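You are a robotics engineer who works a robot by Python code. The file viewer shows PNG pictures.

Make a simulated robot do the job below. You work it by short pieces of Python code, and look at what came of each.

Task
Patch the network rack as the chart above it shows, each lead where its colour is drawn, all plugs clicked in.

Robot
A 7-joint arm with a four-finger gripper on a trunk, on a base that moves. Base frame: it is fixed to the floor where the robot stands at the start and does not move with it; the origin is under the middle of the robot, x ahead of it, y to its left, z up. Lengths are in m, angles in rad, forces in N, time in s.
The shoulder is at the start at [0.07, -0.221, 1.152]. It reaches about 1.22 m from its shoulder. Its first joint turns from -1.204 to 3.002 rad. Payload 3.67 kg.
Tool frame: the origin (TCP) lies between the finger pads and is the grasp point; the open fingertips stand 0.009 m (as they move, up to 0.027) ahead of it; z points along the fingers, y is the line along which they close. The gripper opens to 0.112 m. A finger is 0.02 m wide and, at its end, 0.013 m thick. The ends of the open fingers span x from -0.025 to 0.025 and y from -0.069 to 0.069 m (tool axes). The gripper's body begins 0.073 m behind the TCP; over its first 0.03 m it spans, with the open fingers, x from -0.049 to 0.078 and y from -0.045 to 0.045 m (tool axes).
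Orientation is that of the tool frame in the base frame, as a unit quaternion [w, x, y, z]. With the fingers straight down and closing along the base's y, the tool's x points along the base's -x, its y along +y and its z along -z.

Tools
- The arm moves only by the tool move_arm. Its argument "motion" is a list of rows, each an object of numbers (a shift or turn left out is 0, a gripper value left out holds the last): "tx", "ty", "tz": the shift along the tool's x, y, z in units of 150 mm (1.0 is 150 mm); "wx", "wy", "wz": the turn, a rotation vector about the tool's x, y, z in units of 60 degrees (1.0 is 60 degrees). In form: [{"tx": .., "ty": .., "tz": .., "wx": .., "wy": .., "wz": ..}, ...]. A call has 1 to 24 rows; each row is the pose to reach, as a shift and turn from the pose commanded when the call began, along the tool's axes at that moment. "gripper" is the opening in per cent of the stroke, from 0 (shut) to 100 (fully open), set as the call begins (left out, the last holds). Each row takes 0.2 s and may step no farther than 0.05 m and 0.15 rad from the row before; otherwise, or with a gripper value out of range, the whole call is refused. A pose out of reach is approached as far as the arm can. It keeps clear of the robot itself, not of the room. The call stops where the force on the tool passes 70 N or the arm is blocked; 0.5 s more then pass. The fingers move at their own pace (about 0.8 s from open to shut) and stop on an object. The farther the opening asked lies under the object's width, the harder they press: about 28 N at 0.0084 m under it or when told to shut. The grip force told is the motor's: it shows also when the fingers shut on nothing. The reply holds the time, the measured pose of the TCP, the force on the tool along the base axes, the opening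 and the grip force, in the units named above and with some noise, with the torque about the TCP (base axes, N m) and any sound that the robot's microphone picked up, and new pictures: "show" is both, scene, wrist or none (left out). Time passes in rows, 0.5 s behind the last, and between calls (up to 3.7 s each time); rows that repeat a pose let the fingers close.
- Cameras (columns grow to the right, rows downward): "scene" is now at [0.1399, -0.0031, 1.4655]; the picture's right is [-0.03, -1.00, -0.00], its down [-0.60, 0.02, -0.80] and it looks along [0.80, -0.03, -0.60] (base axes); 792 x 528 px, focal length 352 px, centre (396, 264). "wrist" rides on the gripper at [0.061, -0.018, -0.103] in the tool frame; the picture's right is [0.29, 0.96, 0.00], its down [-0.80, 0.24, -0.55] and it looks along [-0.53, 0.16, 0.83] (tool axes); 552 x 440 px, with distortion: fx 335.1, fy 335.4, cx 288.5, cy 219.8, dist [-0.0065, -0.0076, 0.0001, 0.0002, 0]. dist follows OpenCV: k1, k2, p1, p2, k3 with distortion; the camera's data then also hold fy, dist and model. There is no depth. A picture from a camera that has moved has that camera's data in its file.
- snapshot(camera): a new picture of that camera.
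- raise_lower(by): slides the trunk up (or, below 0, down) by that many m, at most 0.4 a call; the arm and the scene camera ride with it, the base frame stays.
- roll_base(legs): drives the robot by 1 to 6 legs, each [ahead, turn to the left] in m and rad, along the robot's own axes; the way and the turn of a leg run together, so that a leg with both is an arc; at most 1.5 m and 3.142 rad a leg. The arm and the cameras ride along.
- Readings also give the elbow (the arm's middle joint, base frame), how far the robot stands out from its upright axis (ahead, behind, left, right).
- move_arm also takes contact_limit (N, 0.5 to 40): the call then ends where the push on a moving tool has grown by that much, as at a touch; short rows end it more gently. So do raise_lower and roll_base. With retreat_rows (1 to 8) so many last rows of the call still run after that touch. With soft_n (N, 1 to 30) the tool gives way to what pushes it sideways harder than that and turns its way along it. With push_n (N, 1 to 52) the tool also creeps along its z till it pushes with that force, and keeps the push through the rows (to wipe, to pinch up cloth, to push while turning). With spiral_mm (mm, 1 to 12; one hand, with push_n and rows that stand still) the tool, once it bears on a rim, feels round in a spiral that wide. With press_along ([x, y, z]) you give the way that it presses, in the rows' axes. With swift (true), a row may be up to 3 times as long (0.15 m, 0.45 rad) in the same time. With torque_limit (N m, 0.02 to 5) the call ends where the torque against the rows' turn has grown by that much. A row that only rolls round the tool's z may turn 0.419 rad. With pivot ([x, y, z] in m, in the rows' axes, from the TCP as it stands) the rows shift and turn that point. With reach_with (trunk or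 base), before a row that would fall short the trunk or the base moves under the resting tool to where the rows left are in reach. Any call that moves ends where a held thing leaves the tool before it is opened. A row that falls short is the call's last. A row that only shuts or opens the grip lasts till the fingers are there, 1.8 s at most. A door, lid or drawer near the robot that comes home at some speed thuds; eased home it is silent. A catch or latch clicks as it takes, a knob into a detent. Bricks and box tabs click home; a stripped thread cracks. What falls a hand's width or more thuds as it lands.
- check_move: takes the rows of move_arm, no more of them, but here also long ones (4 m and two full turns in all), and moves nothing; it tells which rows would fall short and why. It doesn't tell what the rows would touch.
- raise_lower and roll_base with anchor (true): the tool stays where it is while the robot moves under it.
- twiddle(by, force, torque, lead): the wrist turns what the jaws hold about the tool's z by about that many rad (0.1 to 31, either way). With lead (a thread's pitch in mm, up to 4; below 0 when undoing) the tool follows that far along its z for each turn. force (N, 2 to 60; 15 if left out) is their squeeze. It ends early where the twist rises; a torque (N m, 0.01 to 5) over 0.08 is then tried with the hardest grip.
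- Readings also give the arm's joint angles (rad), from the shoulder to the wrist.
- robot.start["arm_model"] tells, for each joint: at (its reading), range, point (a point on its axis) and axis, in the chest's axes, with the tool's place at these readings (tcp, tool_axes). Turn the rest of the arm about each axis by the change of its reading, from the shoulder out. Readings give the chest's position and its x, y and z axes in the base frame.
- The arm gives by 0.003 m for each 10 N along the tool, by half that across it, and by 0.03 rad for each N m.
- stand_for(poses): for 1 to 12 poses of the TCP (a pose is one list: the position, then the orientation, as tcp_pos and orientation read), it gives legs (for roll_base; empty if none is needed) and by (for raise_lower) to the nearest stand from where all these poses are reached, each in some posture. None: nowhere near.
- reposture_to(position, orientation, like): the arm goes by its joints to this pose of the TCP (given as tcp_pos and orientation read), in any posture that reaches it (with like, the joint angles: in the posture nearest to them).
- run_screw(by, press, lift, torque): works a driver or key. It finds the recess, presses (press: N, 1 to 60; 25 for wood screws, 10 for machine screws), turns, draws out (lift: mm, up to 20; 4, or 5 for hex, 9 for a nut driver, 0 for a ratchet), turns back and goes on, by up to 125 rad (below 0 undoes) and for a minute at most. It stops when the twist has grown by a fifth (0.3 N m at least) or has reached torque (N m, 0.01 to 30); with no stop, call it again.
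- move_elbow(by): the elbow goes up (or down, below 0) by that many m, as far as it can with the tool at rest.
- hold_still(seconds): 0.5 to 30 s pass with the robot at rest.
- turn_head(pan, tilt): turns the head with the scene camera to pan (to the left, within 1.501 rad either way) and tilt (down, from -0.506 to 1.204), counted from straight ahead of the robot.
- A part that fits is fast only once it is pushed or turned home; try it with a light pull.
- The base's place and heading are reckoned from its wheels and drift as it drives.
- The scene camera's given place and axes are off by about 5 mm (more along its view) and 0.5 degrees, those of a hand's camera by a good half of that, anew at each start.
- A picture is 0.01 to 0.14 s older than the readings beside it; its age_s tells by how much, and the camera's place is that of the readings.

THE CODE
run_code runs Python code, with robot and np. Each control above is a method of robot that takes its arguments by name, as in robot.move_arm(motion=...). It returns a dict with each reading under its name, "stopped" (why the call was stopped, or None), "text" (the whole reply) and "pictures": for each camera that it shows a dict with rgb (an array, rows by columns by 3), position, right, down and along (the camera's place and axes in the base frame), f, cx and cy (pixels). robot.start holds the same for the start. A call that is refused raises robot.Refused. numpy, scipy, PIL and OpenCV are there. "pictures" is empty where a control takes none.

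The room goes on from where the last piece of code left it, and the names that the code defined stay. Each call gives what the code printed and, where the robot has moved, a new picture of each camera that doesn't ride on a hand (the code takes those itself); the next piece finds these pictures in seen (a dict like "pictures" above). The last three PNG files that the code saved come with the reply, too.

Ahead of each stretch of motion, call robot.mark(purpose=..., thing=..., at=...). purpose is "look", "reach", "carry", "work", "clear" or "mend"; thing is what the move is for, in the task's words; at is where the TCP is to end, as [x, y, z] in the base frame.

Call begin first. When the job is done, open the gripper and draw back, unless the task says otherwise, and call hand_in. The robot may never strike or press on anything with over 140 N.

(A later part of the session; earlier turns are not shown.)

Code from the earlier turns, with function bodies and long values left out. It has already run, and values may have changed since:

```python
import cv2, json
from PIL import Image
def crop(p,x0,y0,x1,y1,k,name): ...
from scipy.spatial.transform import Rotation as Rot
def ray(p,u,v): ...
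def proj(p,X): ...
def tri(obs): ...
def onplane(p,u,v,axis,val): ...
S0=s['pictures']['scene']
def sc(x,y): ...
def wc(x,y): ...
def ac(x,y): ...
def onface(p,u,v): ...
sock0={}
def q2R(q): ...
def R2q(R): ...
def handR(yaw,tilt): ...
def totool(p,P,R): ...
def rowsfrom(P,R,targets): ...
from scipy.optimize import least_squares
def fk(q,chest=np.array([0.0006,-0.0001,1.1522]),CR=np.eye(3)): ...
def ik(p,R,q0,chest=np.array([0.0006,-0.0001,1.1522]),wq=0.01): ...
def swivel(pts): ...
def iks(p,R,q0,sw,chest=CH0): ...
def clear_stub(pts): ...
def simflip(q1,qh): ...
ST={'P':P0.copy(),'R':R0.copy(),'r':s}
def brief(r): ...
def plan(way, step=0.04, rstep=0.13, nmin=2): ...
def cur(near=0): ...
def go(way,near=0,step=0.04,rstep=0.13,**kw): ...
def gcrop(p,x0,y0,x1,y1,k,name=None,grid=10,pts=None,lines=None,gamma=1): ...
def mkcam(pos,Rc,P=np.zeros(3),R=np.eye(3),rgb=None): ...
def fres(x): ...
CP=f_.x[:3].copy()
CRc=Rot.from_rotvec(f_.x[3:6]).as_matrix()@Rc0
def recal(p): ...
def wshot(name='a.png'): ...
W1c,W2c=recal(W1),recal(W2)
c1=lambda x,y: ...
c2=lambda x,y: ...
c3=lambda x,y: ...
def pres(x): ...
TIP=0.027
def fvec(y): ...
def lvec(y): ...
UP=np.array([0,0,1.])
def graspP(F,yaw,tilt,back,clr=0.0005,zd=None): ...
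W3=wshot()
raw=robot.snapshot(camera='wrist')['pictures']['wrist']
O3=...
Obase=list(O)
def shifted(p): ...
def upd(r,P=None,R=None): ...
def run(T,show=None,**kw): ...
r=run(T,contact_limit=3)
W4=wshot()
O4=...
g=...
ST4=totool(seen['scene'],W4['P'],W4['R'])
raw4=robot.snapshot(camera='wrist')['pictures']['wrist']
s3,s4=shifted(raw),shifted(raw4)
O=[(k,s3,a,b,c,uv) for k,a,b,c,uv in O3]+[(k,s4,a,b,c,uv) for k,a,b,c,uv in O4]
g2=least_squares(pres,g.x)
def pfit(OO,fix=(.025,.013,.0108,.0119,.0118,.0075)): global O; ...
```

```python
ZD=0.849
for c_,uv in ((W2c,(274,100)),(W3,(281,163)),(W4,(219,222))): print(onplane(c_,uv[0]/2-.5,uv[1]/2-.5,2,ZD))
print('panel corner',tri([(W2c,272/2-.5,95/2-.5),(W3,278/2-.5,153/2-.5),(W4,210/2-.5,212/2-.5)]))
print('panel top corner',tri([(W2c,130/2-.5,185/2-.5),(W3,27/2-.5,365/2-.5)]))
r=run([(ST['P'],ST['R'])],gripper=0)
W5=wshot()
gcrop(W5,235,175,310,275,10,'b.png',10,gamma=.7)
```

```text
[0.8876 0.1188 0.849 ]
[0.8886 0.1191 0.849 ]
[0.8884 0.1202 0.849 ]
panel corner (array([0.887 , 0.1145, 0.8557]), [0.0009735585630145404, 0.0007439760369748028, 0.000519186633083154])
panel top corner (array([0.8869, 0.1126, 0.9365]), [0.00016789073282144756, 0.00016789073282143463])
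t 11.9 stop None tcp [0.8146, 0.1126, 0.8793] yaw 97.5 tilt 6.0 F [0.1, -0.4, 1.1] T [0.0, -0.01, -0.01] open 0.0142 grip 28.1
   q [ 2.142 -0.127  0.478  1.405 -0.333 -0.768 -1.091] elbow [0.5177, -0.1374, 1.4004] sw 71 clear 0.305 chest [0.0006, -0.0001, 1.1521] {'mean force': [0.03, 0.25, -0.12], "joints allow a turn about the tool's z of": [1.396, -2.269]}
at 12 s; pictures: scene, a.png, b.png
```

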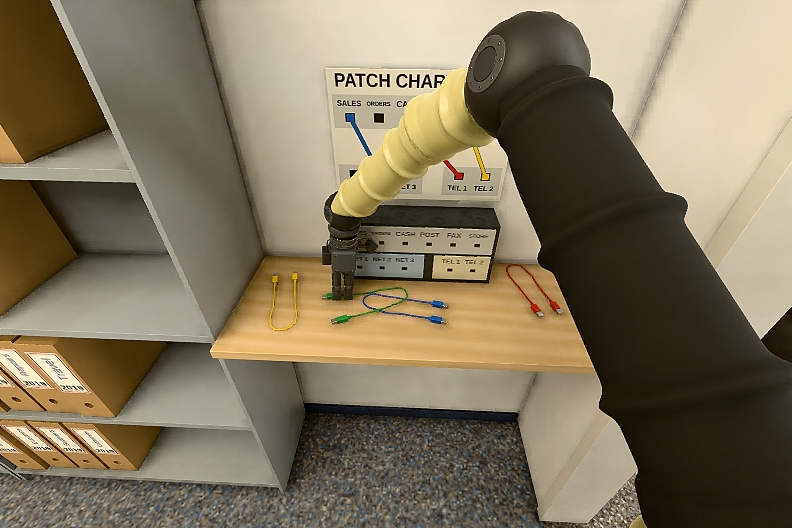

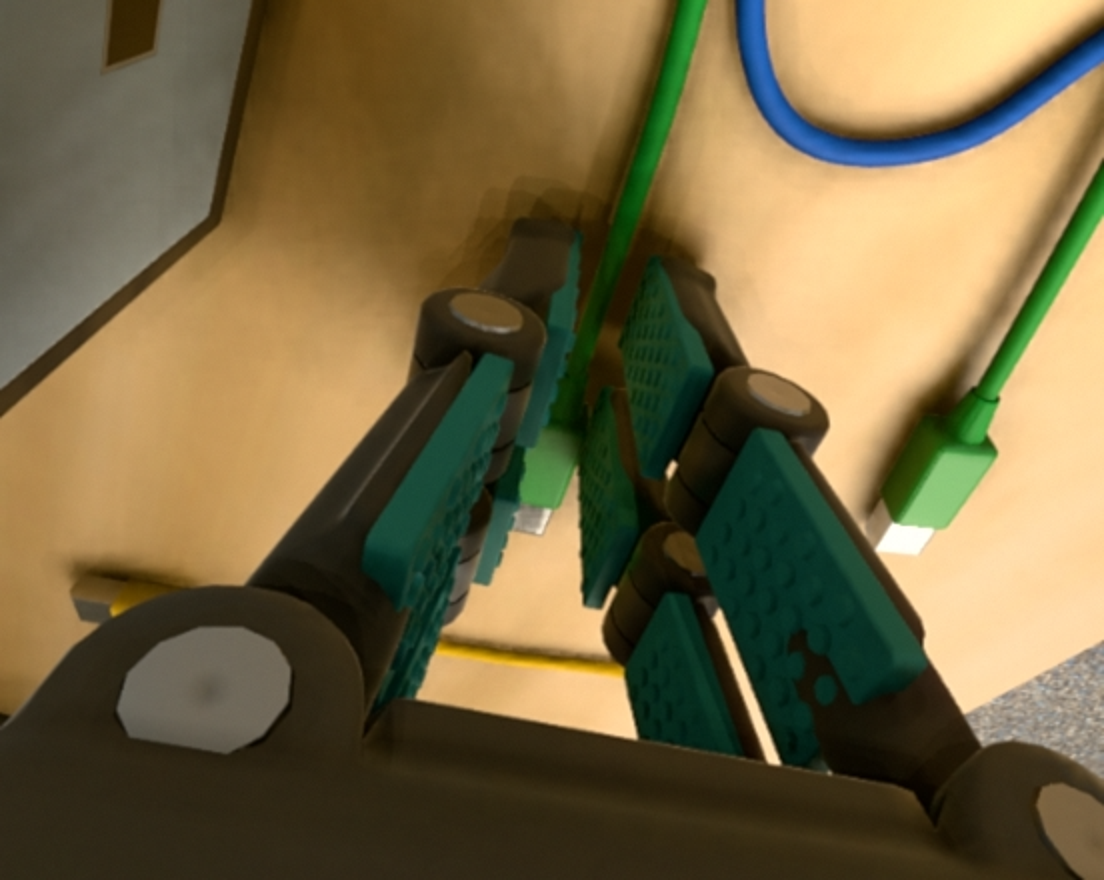

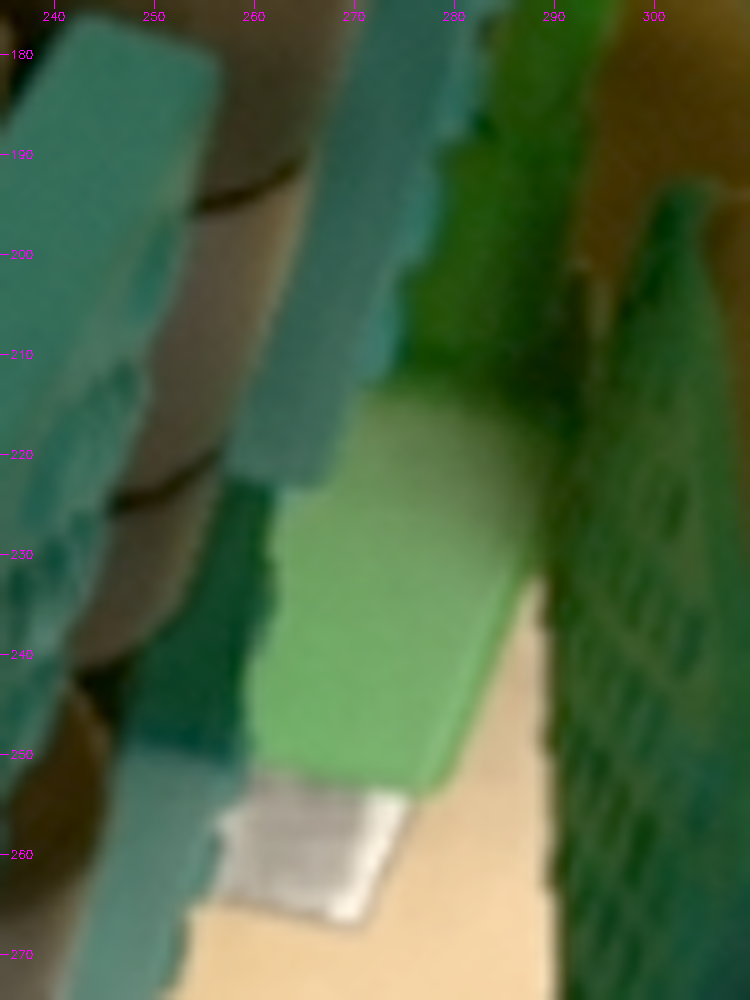

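```python
YR=-4.7
sock={k:v+np.array([-.001,.001,-.007]) for k,v in sock0.items()}
NT=np.array([-.0503,0,.031])
def preP(name,d,tilt=6,NT=NT,yaw=None):
    yaw=YR if yaw is None else yaw
    return sock[name]-d*fvec(YR)-handR(yaw,tilt)@NT
Pp=preP('NET3',.022);print(Pp)
robot.mark(purpose='carry',thing='green lead',at=preP('NET3',-.012).tolist())
r=go([(ST['P']+[-.003,-.004,.035],95,6),(np.array([.775,.045,.945]),48,6),(Pp+[-.012,.004,.006],0,6),(Pp,YR,6)],near=95,step=.03,rstep=.12)
W6=wshot()
crop(seen['scene'],290,200,500,360,5,'b.png')
```

```text
[ 0.7977 -0.0417  0.9154]
t 15.9 stop None tcp [0.7992, -0.0442, 0.9174] yaw -4.4 tilt 6.0 F [-0.6, -0.3, -0.5] T [0.01, 0.0, 0.02] open 0.0142 grip 28.2
   q [ 2.368 -0.251  0.106  1.663  0.12  -0.583  0.237] elbow [0.446, -0.0868, 1.4882] sw 96 clear 0.366 chest [0.0004, -0.0002, 1.1521] {"joints allow a turn about the tool's z of": [0.175, -4.189]}
at 16 s; pictures: scene, a.png, b.png
```

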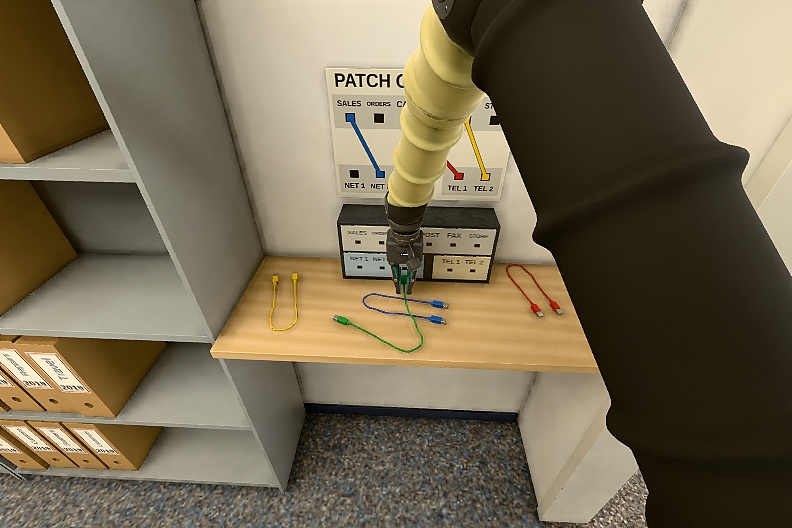

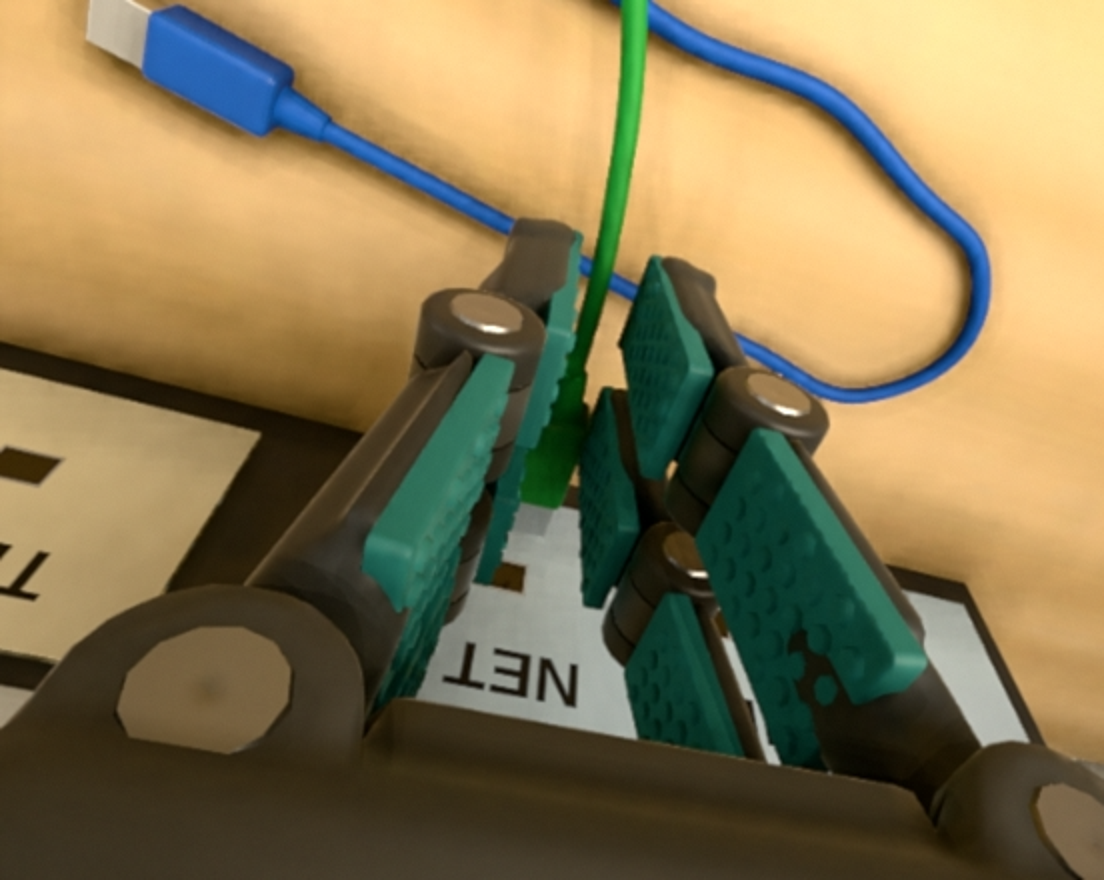

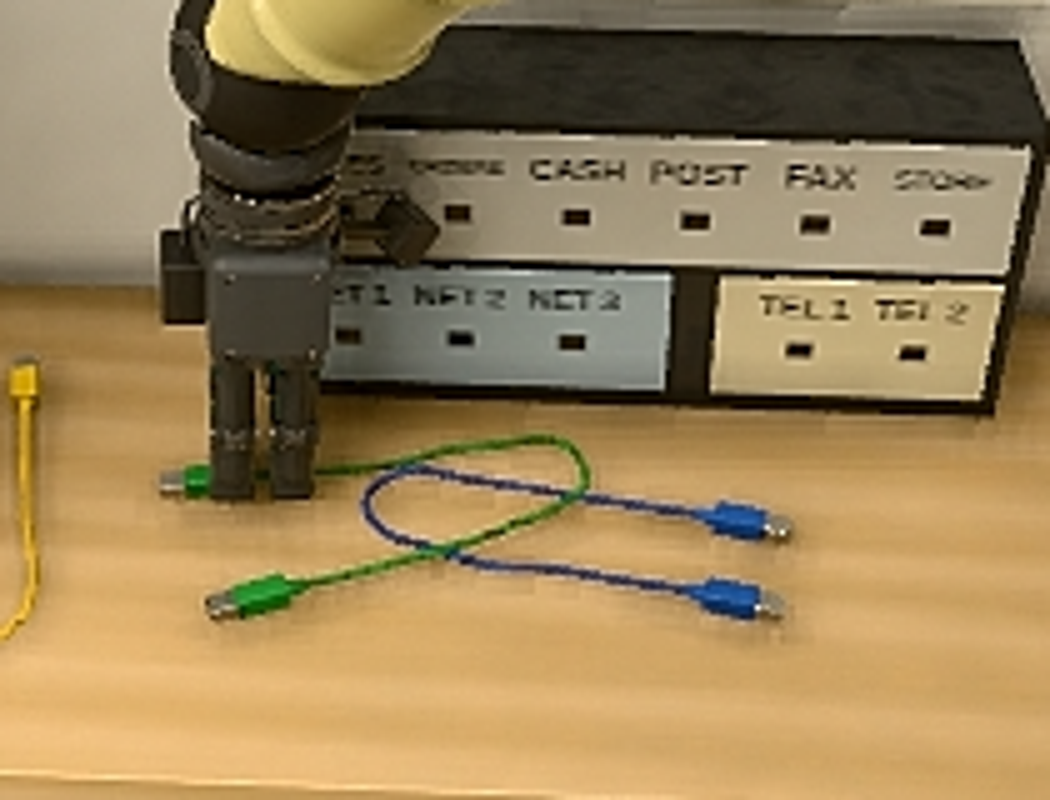

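```python
def sshot(name=None,box=(270,200,590,380),k=4):
    p=robot.snapshot(camera='scene')['pictures']['scene']
    if name: crop(p,*box,k,name)
    return p
gcrop(W6,225,225,305,310,12,'a.png',10,gamma=.8)
gcrop(W6,0,160,150,300,7,'b.png',10,gamma=.8)
gcrop(W6,340,270,530,390,6,'c.png',10,gamma=.8)
```

```text
at 16 s; pictures: a.png, b.png, c.png
```

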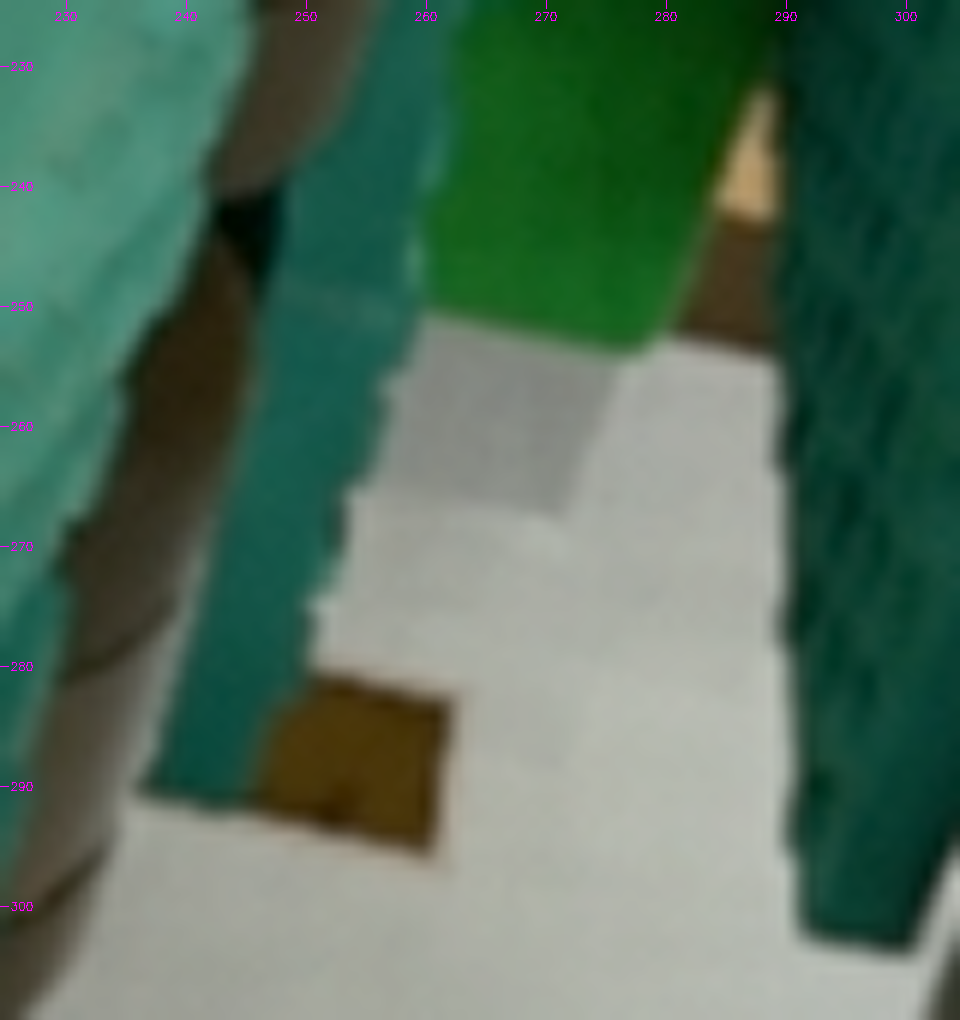

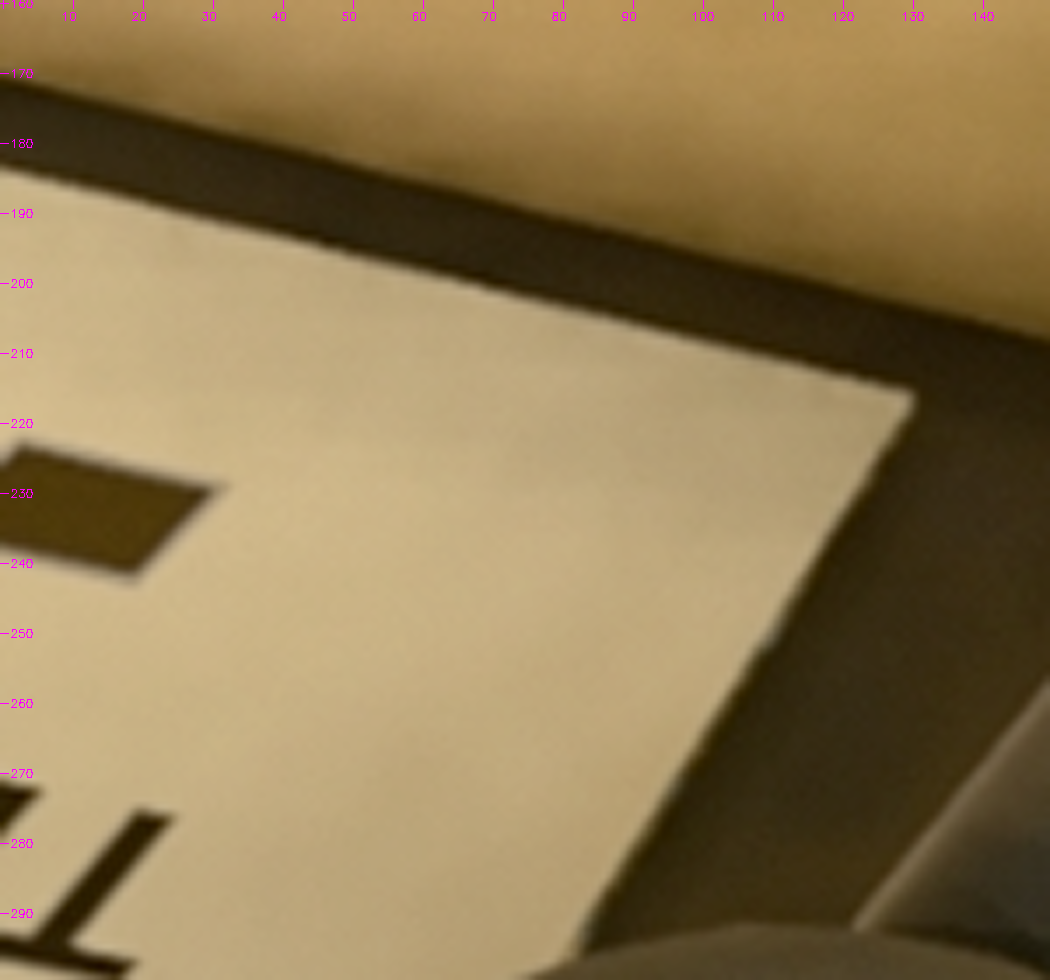

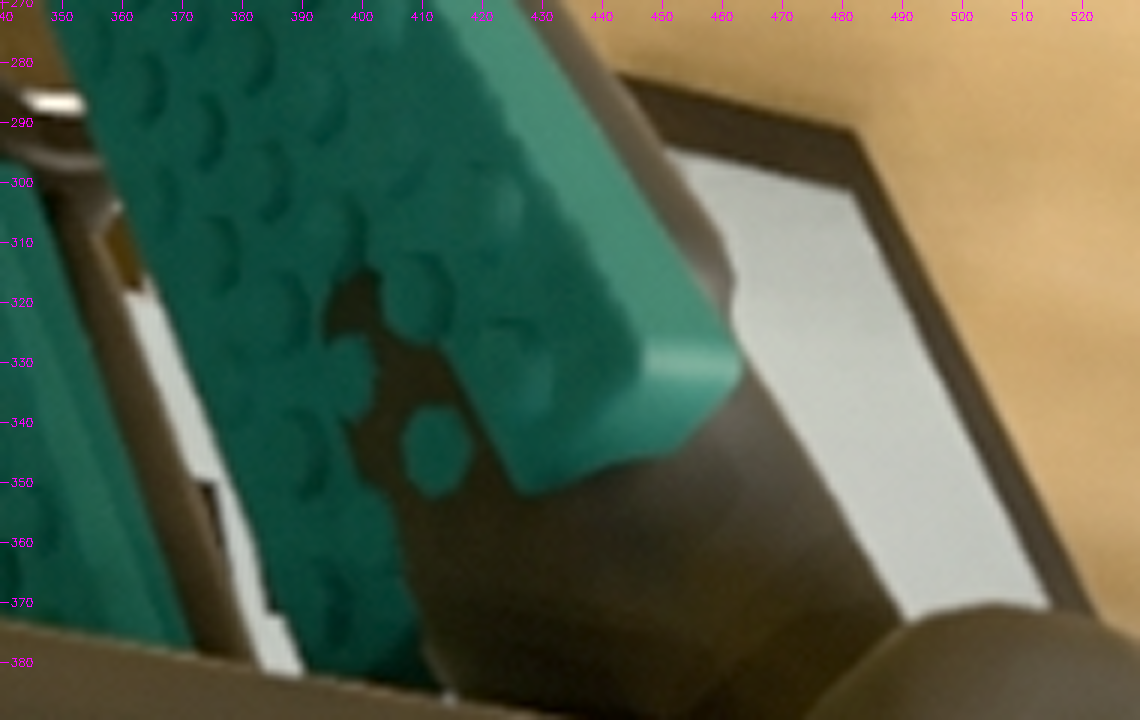

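```python
def rk(x,s_,h_,d_=0):  # x: centre xy of the face, yaw deg
    return np.r_[x[0],x[1],h_]+s_*lvec(x[2])+d_*fvec(x[2])
def linedist(c,A,B,uv):
    o,d=ray(c,*uv);m=np.cross(A-o,B-o);return 335*(m@d)/np.linalg.norm(m)
def rres(x,c=W6):
    hs,sw_,sh,zd,half=x[3:8];out=[]
    for s0,sd,up,uv in ((.03,1,-1,(262.4,282.5)),(.03,1,1,(261,296)),(-.09,1,-1,(31.5,229)),(-.09,1,1,(19,242.5)),(-.09,-1,-1,(2.5,223))):
        out+=list(proj(c,rk(x,s0+sd*sw_/2,hs+up*sh/2))[0]-uv)
    for uv in((0,170.3),(150,208.3),(289,243),(443,282)): out.append(linedist(c,rk(x,0,zd,.001),rk(x,.1,zd,.001),uv))
    out+=list(proj(c,rk(x,half,zd,.001))[0]-(482,291.3))
    out.append(linedist(c,rk(x,half,zd,.001),rk(x,half,zd+.1,.001),(523,372)))
    return np.array(out)
k_=least_squares(rres,[.87,-.078,-4.7,.89,.013,.009,.849,.198]);print(k_.x,np.round(k_.fun,1))
print('NET3',rk(k_.x,.03,k_.x[3]),'TEL1',rk(k_.x,-.09,k_.x[3]),'corner',rk(k_.x,k_.x[7],k_.x[6]))
# nose: top left corner ray, cut with y = +half width in the tool frame
CT=mkcam(CP,CRc)
for hw in (.0055,.006,.0065): print(hw,onplane(CT,271.5,267.5,1,hw))
for hw in (.0065,.007,.0075): print(hw,onplane(CT,279,254.6,1,hw))
```

```text
[ 0.8701 -0.0806 -4.9438  0.8937  0.0135  0.0095  0.8511  0.1982] [ 0.1 -0.1 -0.1  0.2 -0.2  0.4  0.1 -0.1  0.1 -0.3 -0.1  0.1 -0.1  0.3 -0.   0.1 -0. ]
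NET3 [ 0.8727 -0.0507  0.8937] TEL1 [ 0.8624 -0.1703  0.8937] corner [0.8872 0.1169 0.8511]
0.0055 [-0.0479  0.0055  0.0239]
0.006 [-0.0502  0.006   0.0265]
0.0065 [-0.0525  0.0065  0.0291]
0.0065 [-0.0379  0.0065  0.0225]
0.007 [-0.0398  0.007   0.025 ]
0.0075 [-0.0418  0.0075  0.0275]
at 16 s; pictures: none, as the robot has not moved
```

```python
RK=k_.x.copy();YR=RK[2];HL=RK[3]
COL=dict(SALES=(.15,1),ORDERS=(.09,1),CASH=(.03,1),POST=(-.03,1),FAX=(-.09,1),STORE=(-.15,1),NET1=(.15,0),NET2=(.09,0),NET3=(.03,0),TEL1=(-.09,0),TEL2=(-.15,0))
sock={k:rk(RK,s_,HL+.08*u_) for k,(s_,u_) in COL.items()}
NT=np.array([-.0498,0,.0305])
Pp=preP('NET3',.004,NT=NT);print(Pp,ST['P'])
r=go([(Pp,YR,6)],step=.008)
W7=wshot()
def sockpoly(S,w_=.0135,h_=.0095):
    return np.array([S+a*w_/2*lvec(YR)+b*h_/2*UP for a,b in((1,1),(-1,1),(-1,-1),(1,-1),(1,1))])
gcrop(W7,225,225,305,310,12,'b.png',10,gamma=.8,lines=[(proj(W7,sockpoly(sock['NET3'])),(255,0,0))])
gcrop(W7,0,130,150,280,6,'c.png',10,gamma=.8,lines=[(proj(W7,sockpoly(sock['TEL1'])),(255,0,0)),(proj(W7,[rk(RK,s_,RK[6],.001) for s_ in(-.12,0)]),(255,0,0))])
```

```text
[ 0.8162 -0.0458  0.9188] [ 0.7992 -0.0442  0.9174]
t 17.0 stop None tcp [0.8148, -0.043, 0.9187] yaw -5.2 tilt 6.0 F [-0.6, -0.5, -0.4] T [0.0, 0.02, 0.0] open 0.0142 grip 28.0
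   q [ 2.347 -0.251  0.096  1.616  0.122 -0.613  0.246] elbow [0.453, -0.0918, 1.4775] sw 96 clear 0.363 chest [0.0007, -0.0002, 1.152] {"joints allow a turn about the tool's z of": [0.175, -4.189]}
at 17 s; pictures: scene, a.png, b.png, c.png
```

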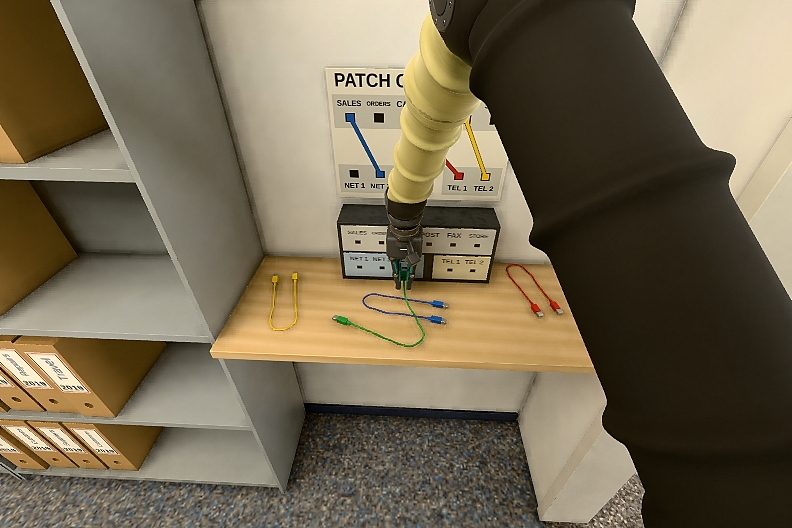

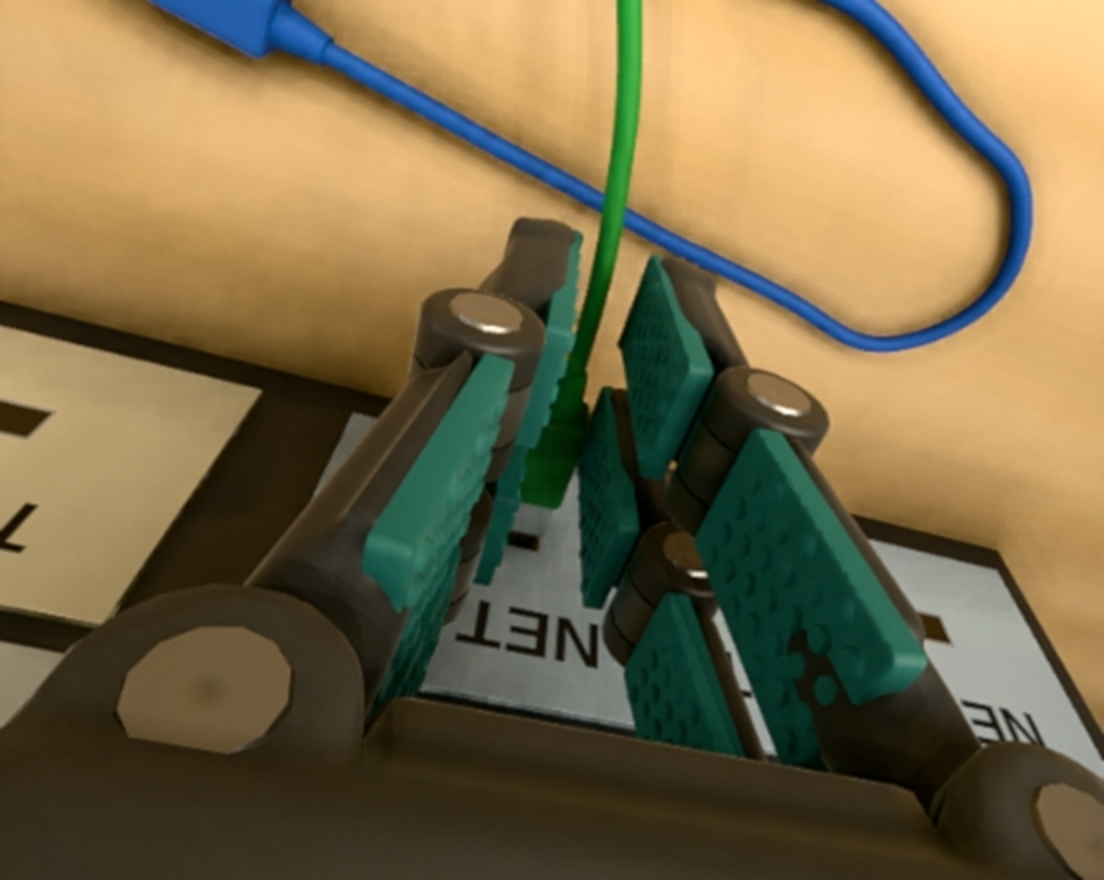

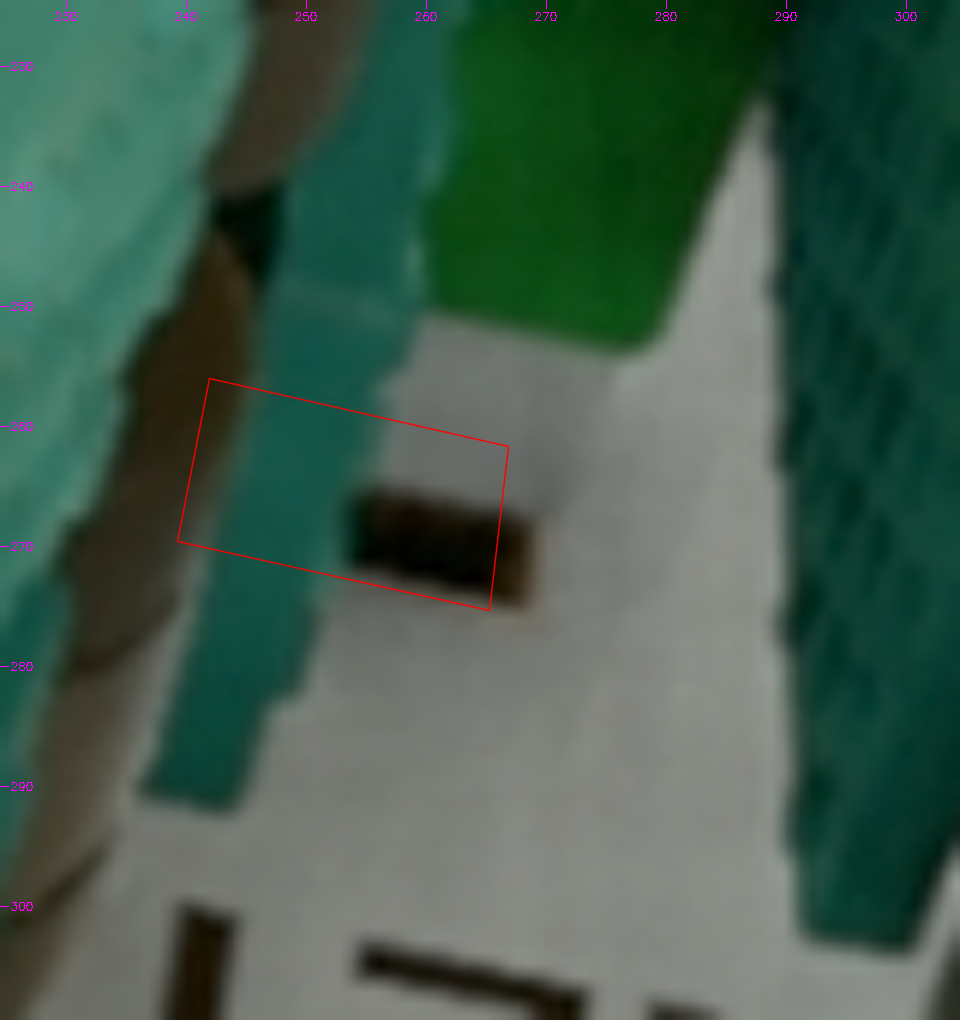

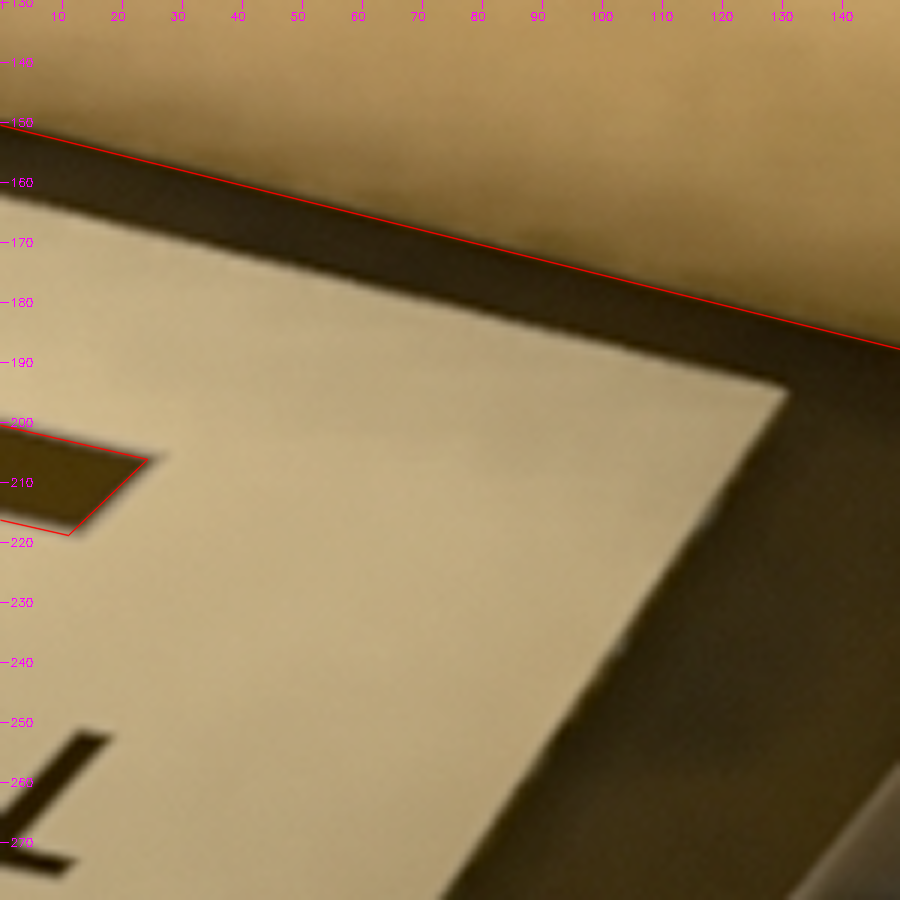

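```python
def toface(c,u,v,x=None):
    x=RK if x is None else x
    o,d=ray(c,u,v);C=rk(x,0,0);X=o+d*((C-o)@fvec(x[2]))/(d@fvec(x[2]));return np.array([(X-C)@lvec(x[2]),X[2]-x[3]])
print('W6',toface(W6,131,215.8),toface(W6,481.7,301.3),toface(W6,0,327),toface(W6,0,341))
print('W7',toface(W7,131.5,194.5),toface(W7,178,206),toface(W7,55,312),toface(W7,498,284),toface(W7,230,346),toface(W7,10,323))
print('S0',[toface(S0,*ac(*a)) for a in((364,141),(986,156),(374,244),(964,258),(431,208),(438,309),(349,127))])
hand=np.zeros((440,552),np.uint8)
cv2.fillPoly(hand,[np.array(p_,np.int32) for p_ in (
 [(0,358),(30,318),(70,294),(118,288),(203,180),(204,152),(236,138),(252,105),(293,108),(290,180),(265,225),(260,252),(251,283),(247,295),(234,296),(212,347),(315,357),(307,335),(298,315),(287,305),(287,230),(300,190),(306,170),(324,124),(360,132),(378,180),(418,200),(414,232),(466,308),(493,367),(552,378),(552,440),(0,440)],
 [(255,225),(252,270),(275,270),(296,215),(315,100),(285,100)])],1)
hand=cv2.dilate(hand,np.ones((3,3),np.uint8))
im=W7['rgb'].copy();im[hand>0]=(im[hand>0]*.5+[100,0,0]).astype(np.uint8);Image.fromarray(im).resize((1104,880)).save('a.png')
```

```text
W6 [-0.0446 -0.0312] [ 0.1919 -0.0315] [-0.065   0.0468] [-0.0616  0.0521]
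W7 [-0.0434 -0.0317] [-0.0176 -0.0316] [-0.0423  0.0454] [ 0.1937 -0.0316] [0.0255 0.0458] [-0.0537  0.0528]
S0 [array([0.1888, 0.1309]), array([-0.1867,  0.1322]), array([0.1896, 0.0543]), array([-0.1857,  0.0572]), array([0.1508, 0.0833]), array([0.1515, 0.0031]), array([0.197 , 0.1404])]
at 17 s; pictures: a.png
```

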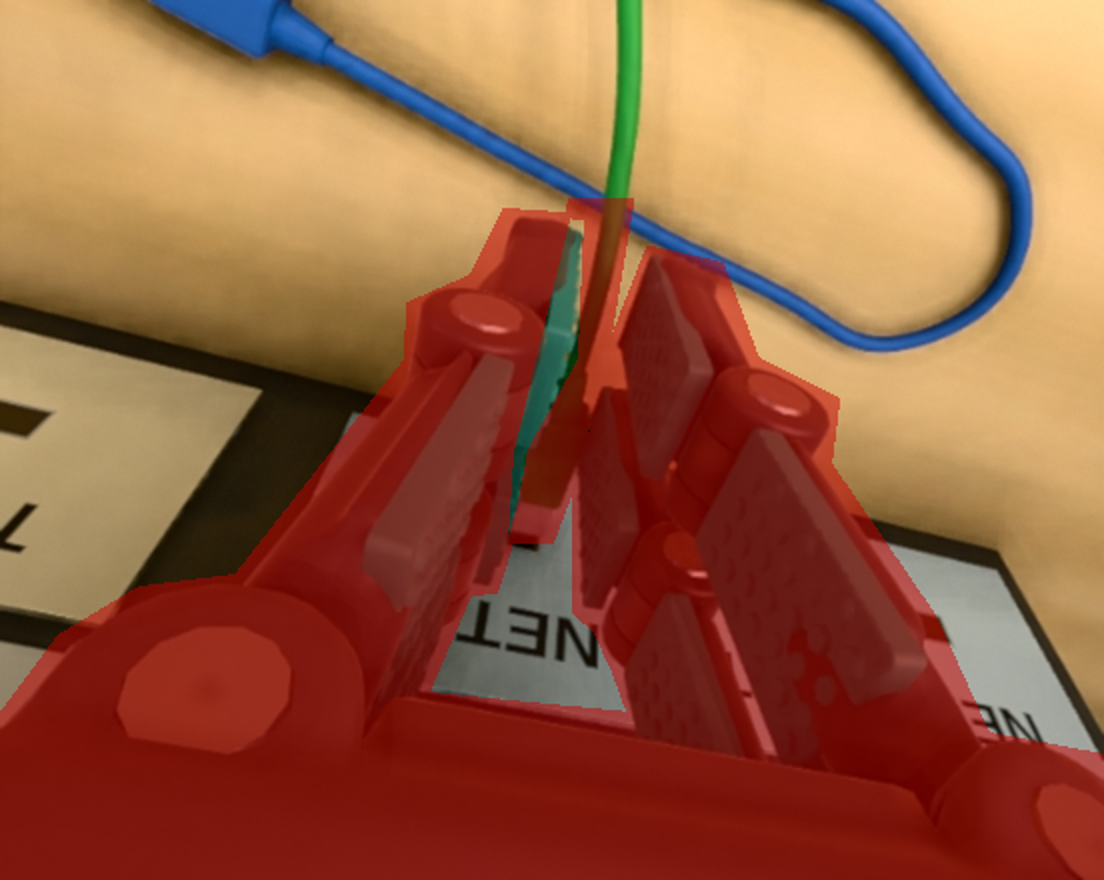

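```python
from scipy.ndimage import map_coordinates, gaussian_filter
hand=np.zeros((440,552),np.uint8)
for p_ in ([(0,358),(30,318),(70,294),(118,288),(203,180),(204,152),(236,138),(252,105),(293,108),(290,180),(265,225),(258,252),(251,283),(247,295),(234,296),(212,347),(315,357),(307,335),(298,315),(287,305),(287,230),(300,190),(306,170),(324,124),(360,132),(378,180),(418,200),(414,232),(466,308),(493,367),(552,378),(552,440),(0,440)],[(250,225),(250,263),(274,268),(296,215),(315,100),(270,100)]):
    cv2.fillPoly(hand,[np.array(p_,np.int32)],1)
PITCH=[.08]
def rackedges(upper=True):
    E=[]  # (s,h,d, normal to the bright side ds,dh, weight)
    def rect(s0,s1,h0,h1,sg,step,wt,m,sides='lrbt'):
        for s_ in np.arange(s0+m,s1-m+1e-9,step):
            if 'b' in sides:E.append((s_,h0,0,0,sg,wt))
            if 't' in sides:E.append((s_,h1,0,0,-sg,wt))
        for h_ in np.arange(h0+m,h1-m+1e-9,step):
            if 'r' in sides:E.append((s0,h_,0,sg,0,wt))
            if 'l' in sides:E.append((s1,h_,0,-sg,0,wt))
    rect(-.0188,.192,-.0315,.0465,1,.004,.5,.003,'lrb');rect(-.192,-.0447,-.0315,.0465,1,.004,.5,.003,'lrb')
    if upper: rect(-.192,.192,PITCH[0]-.0315,PITCH[0]+.0465,1,.004,.4,.003,'lr')
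    for k,(s_,u_) in COL.items():
        if k in USED or (u_ and not upper):continue
        rect(s_-.00675,s_+.00675,u_*PITCH[0]-.00475,u_*PITCH[0]+.00475,-1,.001,1,.0015)
    for s_ in np.arange(-.19,.19,.006):E.append((s_,RK[6]-RK[3],.001,0,-1,.4))
    return np.array(E)
USED=set()
def rackfit(c,mask=None,name=None,init=(0,0,0),upper=True,R0_=7):
    mask=hand if mask is None else mask
    E=rackedges(upper);B=np.stack([fvec(YR),lvec(YR),UP],1);C0=rk(RK,0,RK[3])
    X=C0+np.c_[E[:,2],E[:,0],E[:,1]]@B.T;Nn=np.c_[0*E[:,0],E[:,3],E[:,4]]@B.T;Tn=np.cross(Nn,fvec(YR))
    gimg=gaussian_filter(c['rgb'].astype(float).mean(2),.6)
    hsv=cv2.cvtColor(c['rgb'],cv2.COLOR_RGB2HSV)
    x=np.r_[init,0,0,0].astype(float);piv=c['P']+c['R']@NT
    mv=lambda Y,x:(Y-piv)@Rot.from_rotvec(x[3:]).as_matrix().T+piv+B@x[:3]
    for rad in (R0_,4,2.5,2):
        front=((mv(X,x)-c['position'])@c['along']>.03)
        uv=proj(c,mv(X,x));tt=proj(c,mv(X+Tn*.001,x))-uv;nn=proj(c,mv(X+Nn*.001,x))-uv
        nrm=np.c_[-tt[:,1],tt[:,0]];nrm/=np.linalg.norm(nrm,axis=1)[:,None];nrm*=np.sign((nrm*nn).sum(1))[:,None]
        idx=[];tg=[];ks=np.arange(-rad,rad+.01,.25)
        for i in range(len(X)):
            u,v=uv[i]
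            if not(front[i] and 3<u<548 and 3<v<436) or mask[int(v),int(u)]:continue
            Q=uv[i]+ks[:,None]*nrm[i]
            gr=map_coordinates(gimg,(Q+.75*nrm[i]).T[::-1],order=1,mode='nearest')-map_coordinates(gimg,(Q-.75*nrm[i]).T[::-1],order=1,mode='nearest')
            j=gr.argmax();q_=Q[j].astype(int).clip([0,0],[551,439])
            if gr[j]<12 or j in(0,len(ks)-1) or mask[q_[1],q_[0]]:continue
            idx.append(i);tg.append(Q[j])
        tg=np.array(tg)
        fr=lambda x:np.r_[((proj(c,mv(X[idx],x))-tg)*nrm[idx]).sum(1)*E[idx,5],x[3:]/.002,x[:3]/.005]
        sol=least_squares(fr,x,loss='soft_l1',f_scale=.4,x_scale=.001);x=sol.x
    sd=np.sqrt(np.diag(np.linalg.inv(sol.jac.T@sol.jac)))*.5
    print('rack shift (in,left,up) mm',np.round(x[:3]*1e3,2),'sd',np.round(sd[:3]*1e3,2),'rot deg',np.round(np.degrees(x[3:]),2),'n',len(idx),'rms %.2f'%np.sqrt(np.mean(sol.fun[:-6]**2)))
    if name:
        im=cv2.resize(c['rgb'],None,fx=2,fy=2,interpolation=cv2.INTER_CUBIC)
        for u,v in proj(c,mv(X[idx],x)):cv2.circle(im,(int(round(2*u+.5)),int(round(2*v+.5))),1,(255,0,0),-1)
        Image.fromarray(im).save(name)
    return B@x[:3]
BB=np.stack([fvec(YR),lvec(YR),UP],1)
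for c_ in (W6,W7):
    d=rackfit(c_,name='a.png',upper=False)
    print(' socket - nose (in,left,up) mm',np.round(BB.T@(sock['NET3']+d-c_['P']-c_['R']@NT)*1e3,2))
```

```text
rack shift (in,left,up) mm [ 0.18 -0.1   0.01] sd [0.15 0.11 0.18] rot deg [-0.05 -0.01 -0.09] n 109 rms 0.23
 socket - nose (in,left,up) mm [21.3  -0.73  1.47]
rack shift (in,left,up) mm [-0.85  1.47  0.64] sd [0.15 0.1  0.19] rot deg [-0.02 -0.03 -0.13] n 119 rms 0.36
 socket - nose (in,left,up) mm [ 4.82 -0.98  0.8 ]
at 17 s; pictures: a.png
```

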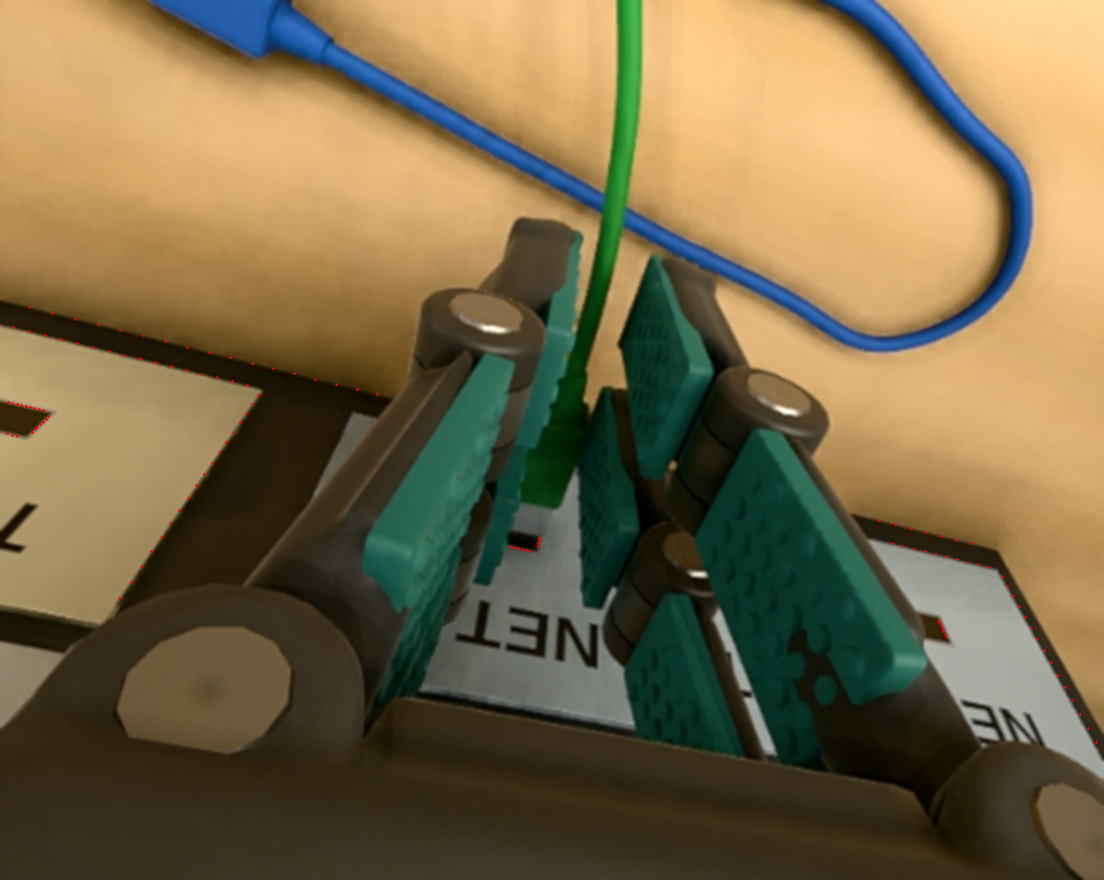

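```python
robot.mark(purpose='work',thing='green lead into NET 3',at=(ST['P']+BB@[.0168,-.001,.0008]).tolist())
Pa=ST['P'].copy();Ra=ST['R']
T=[(Pa+BB@[a,-.001,.0008],Ra) for a in (.001,.0025,.004,.0055,.007,.009,.011,.013,.015,.0165,.018)]
r=run(T,contact_limit=6)
print(r['text'].split('\n')[-2:],BB.T@(ST['P']-Pa))
W8=wshot(None);d=rackfit(W8,name='a.png',upper=False,init=(-.0008,.0015,.0006))
print(' socket - nose (in,left,up) mm',np.round(BB.T@(sock['NET3']+d-W8['P']-W8['R']@NT)*1e3,2))
gcrop(W8,225,215,305,300,12,'b.png',10,gamma=.6)
```

```text
t 19.4 stop stopped in row 10: the force on the tool changed by as much as was asked; the commanded pose now lies on the row's line, as far along as the tool got tcp [0.8249, -0.0435, 0.9177] yaw -5.2 tilt 6.0 F [1.4, 0.0, 0.4] T [0.01, -0.03, -0.01] open 0.0142 grip 27.8
   q [ 2.334 -0.248  0.089  1.588  0.119 -0.625  0.244] elbow [0.4595, -0.0902, 1.472] sw 96 clear 0.360 chest [0.0008, -0.0001, 1.152] {"joints allow a turn about the tool's z of": [0.175, -4.014], 'stopped in row 10': "the force on the tool changed by as much as was asked; the commanded pose now lies on the row's line, as far along as the tool got"}
['head pan, tilt: [-0.033, 0.648]', "stopped in row 10: the force on the tool changed by as much as was asked; the commanded pose now lies on the row's line, as far along as the tool got"] [ 0.0101  0.0004 -0.001 ]
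rack shift (in,left,up) mm [-2.05  3.16  0.06] sd [0.09 0.09 0.12] rot deg [-0.06 -0.08 -0.  ] n 136 rms 0.27
 socket - nose (in,left,up) mm [-6.48  0.28  1.23]
at 19 s; pictures: scene, a.png, b.png
```

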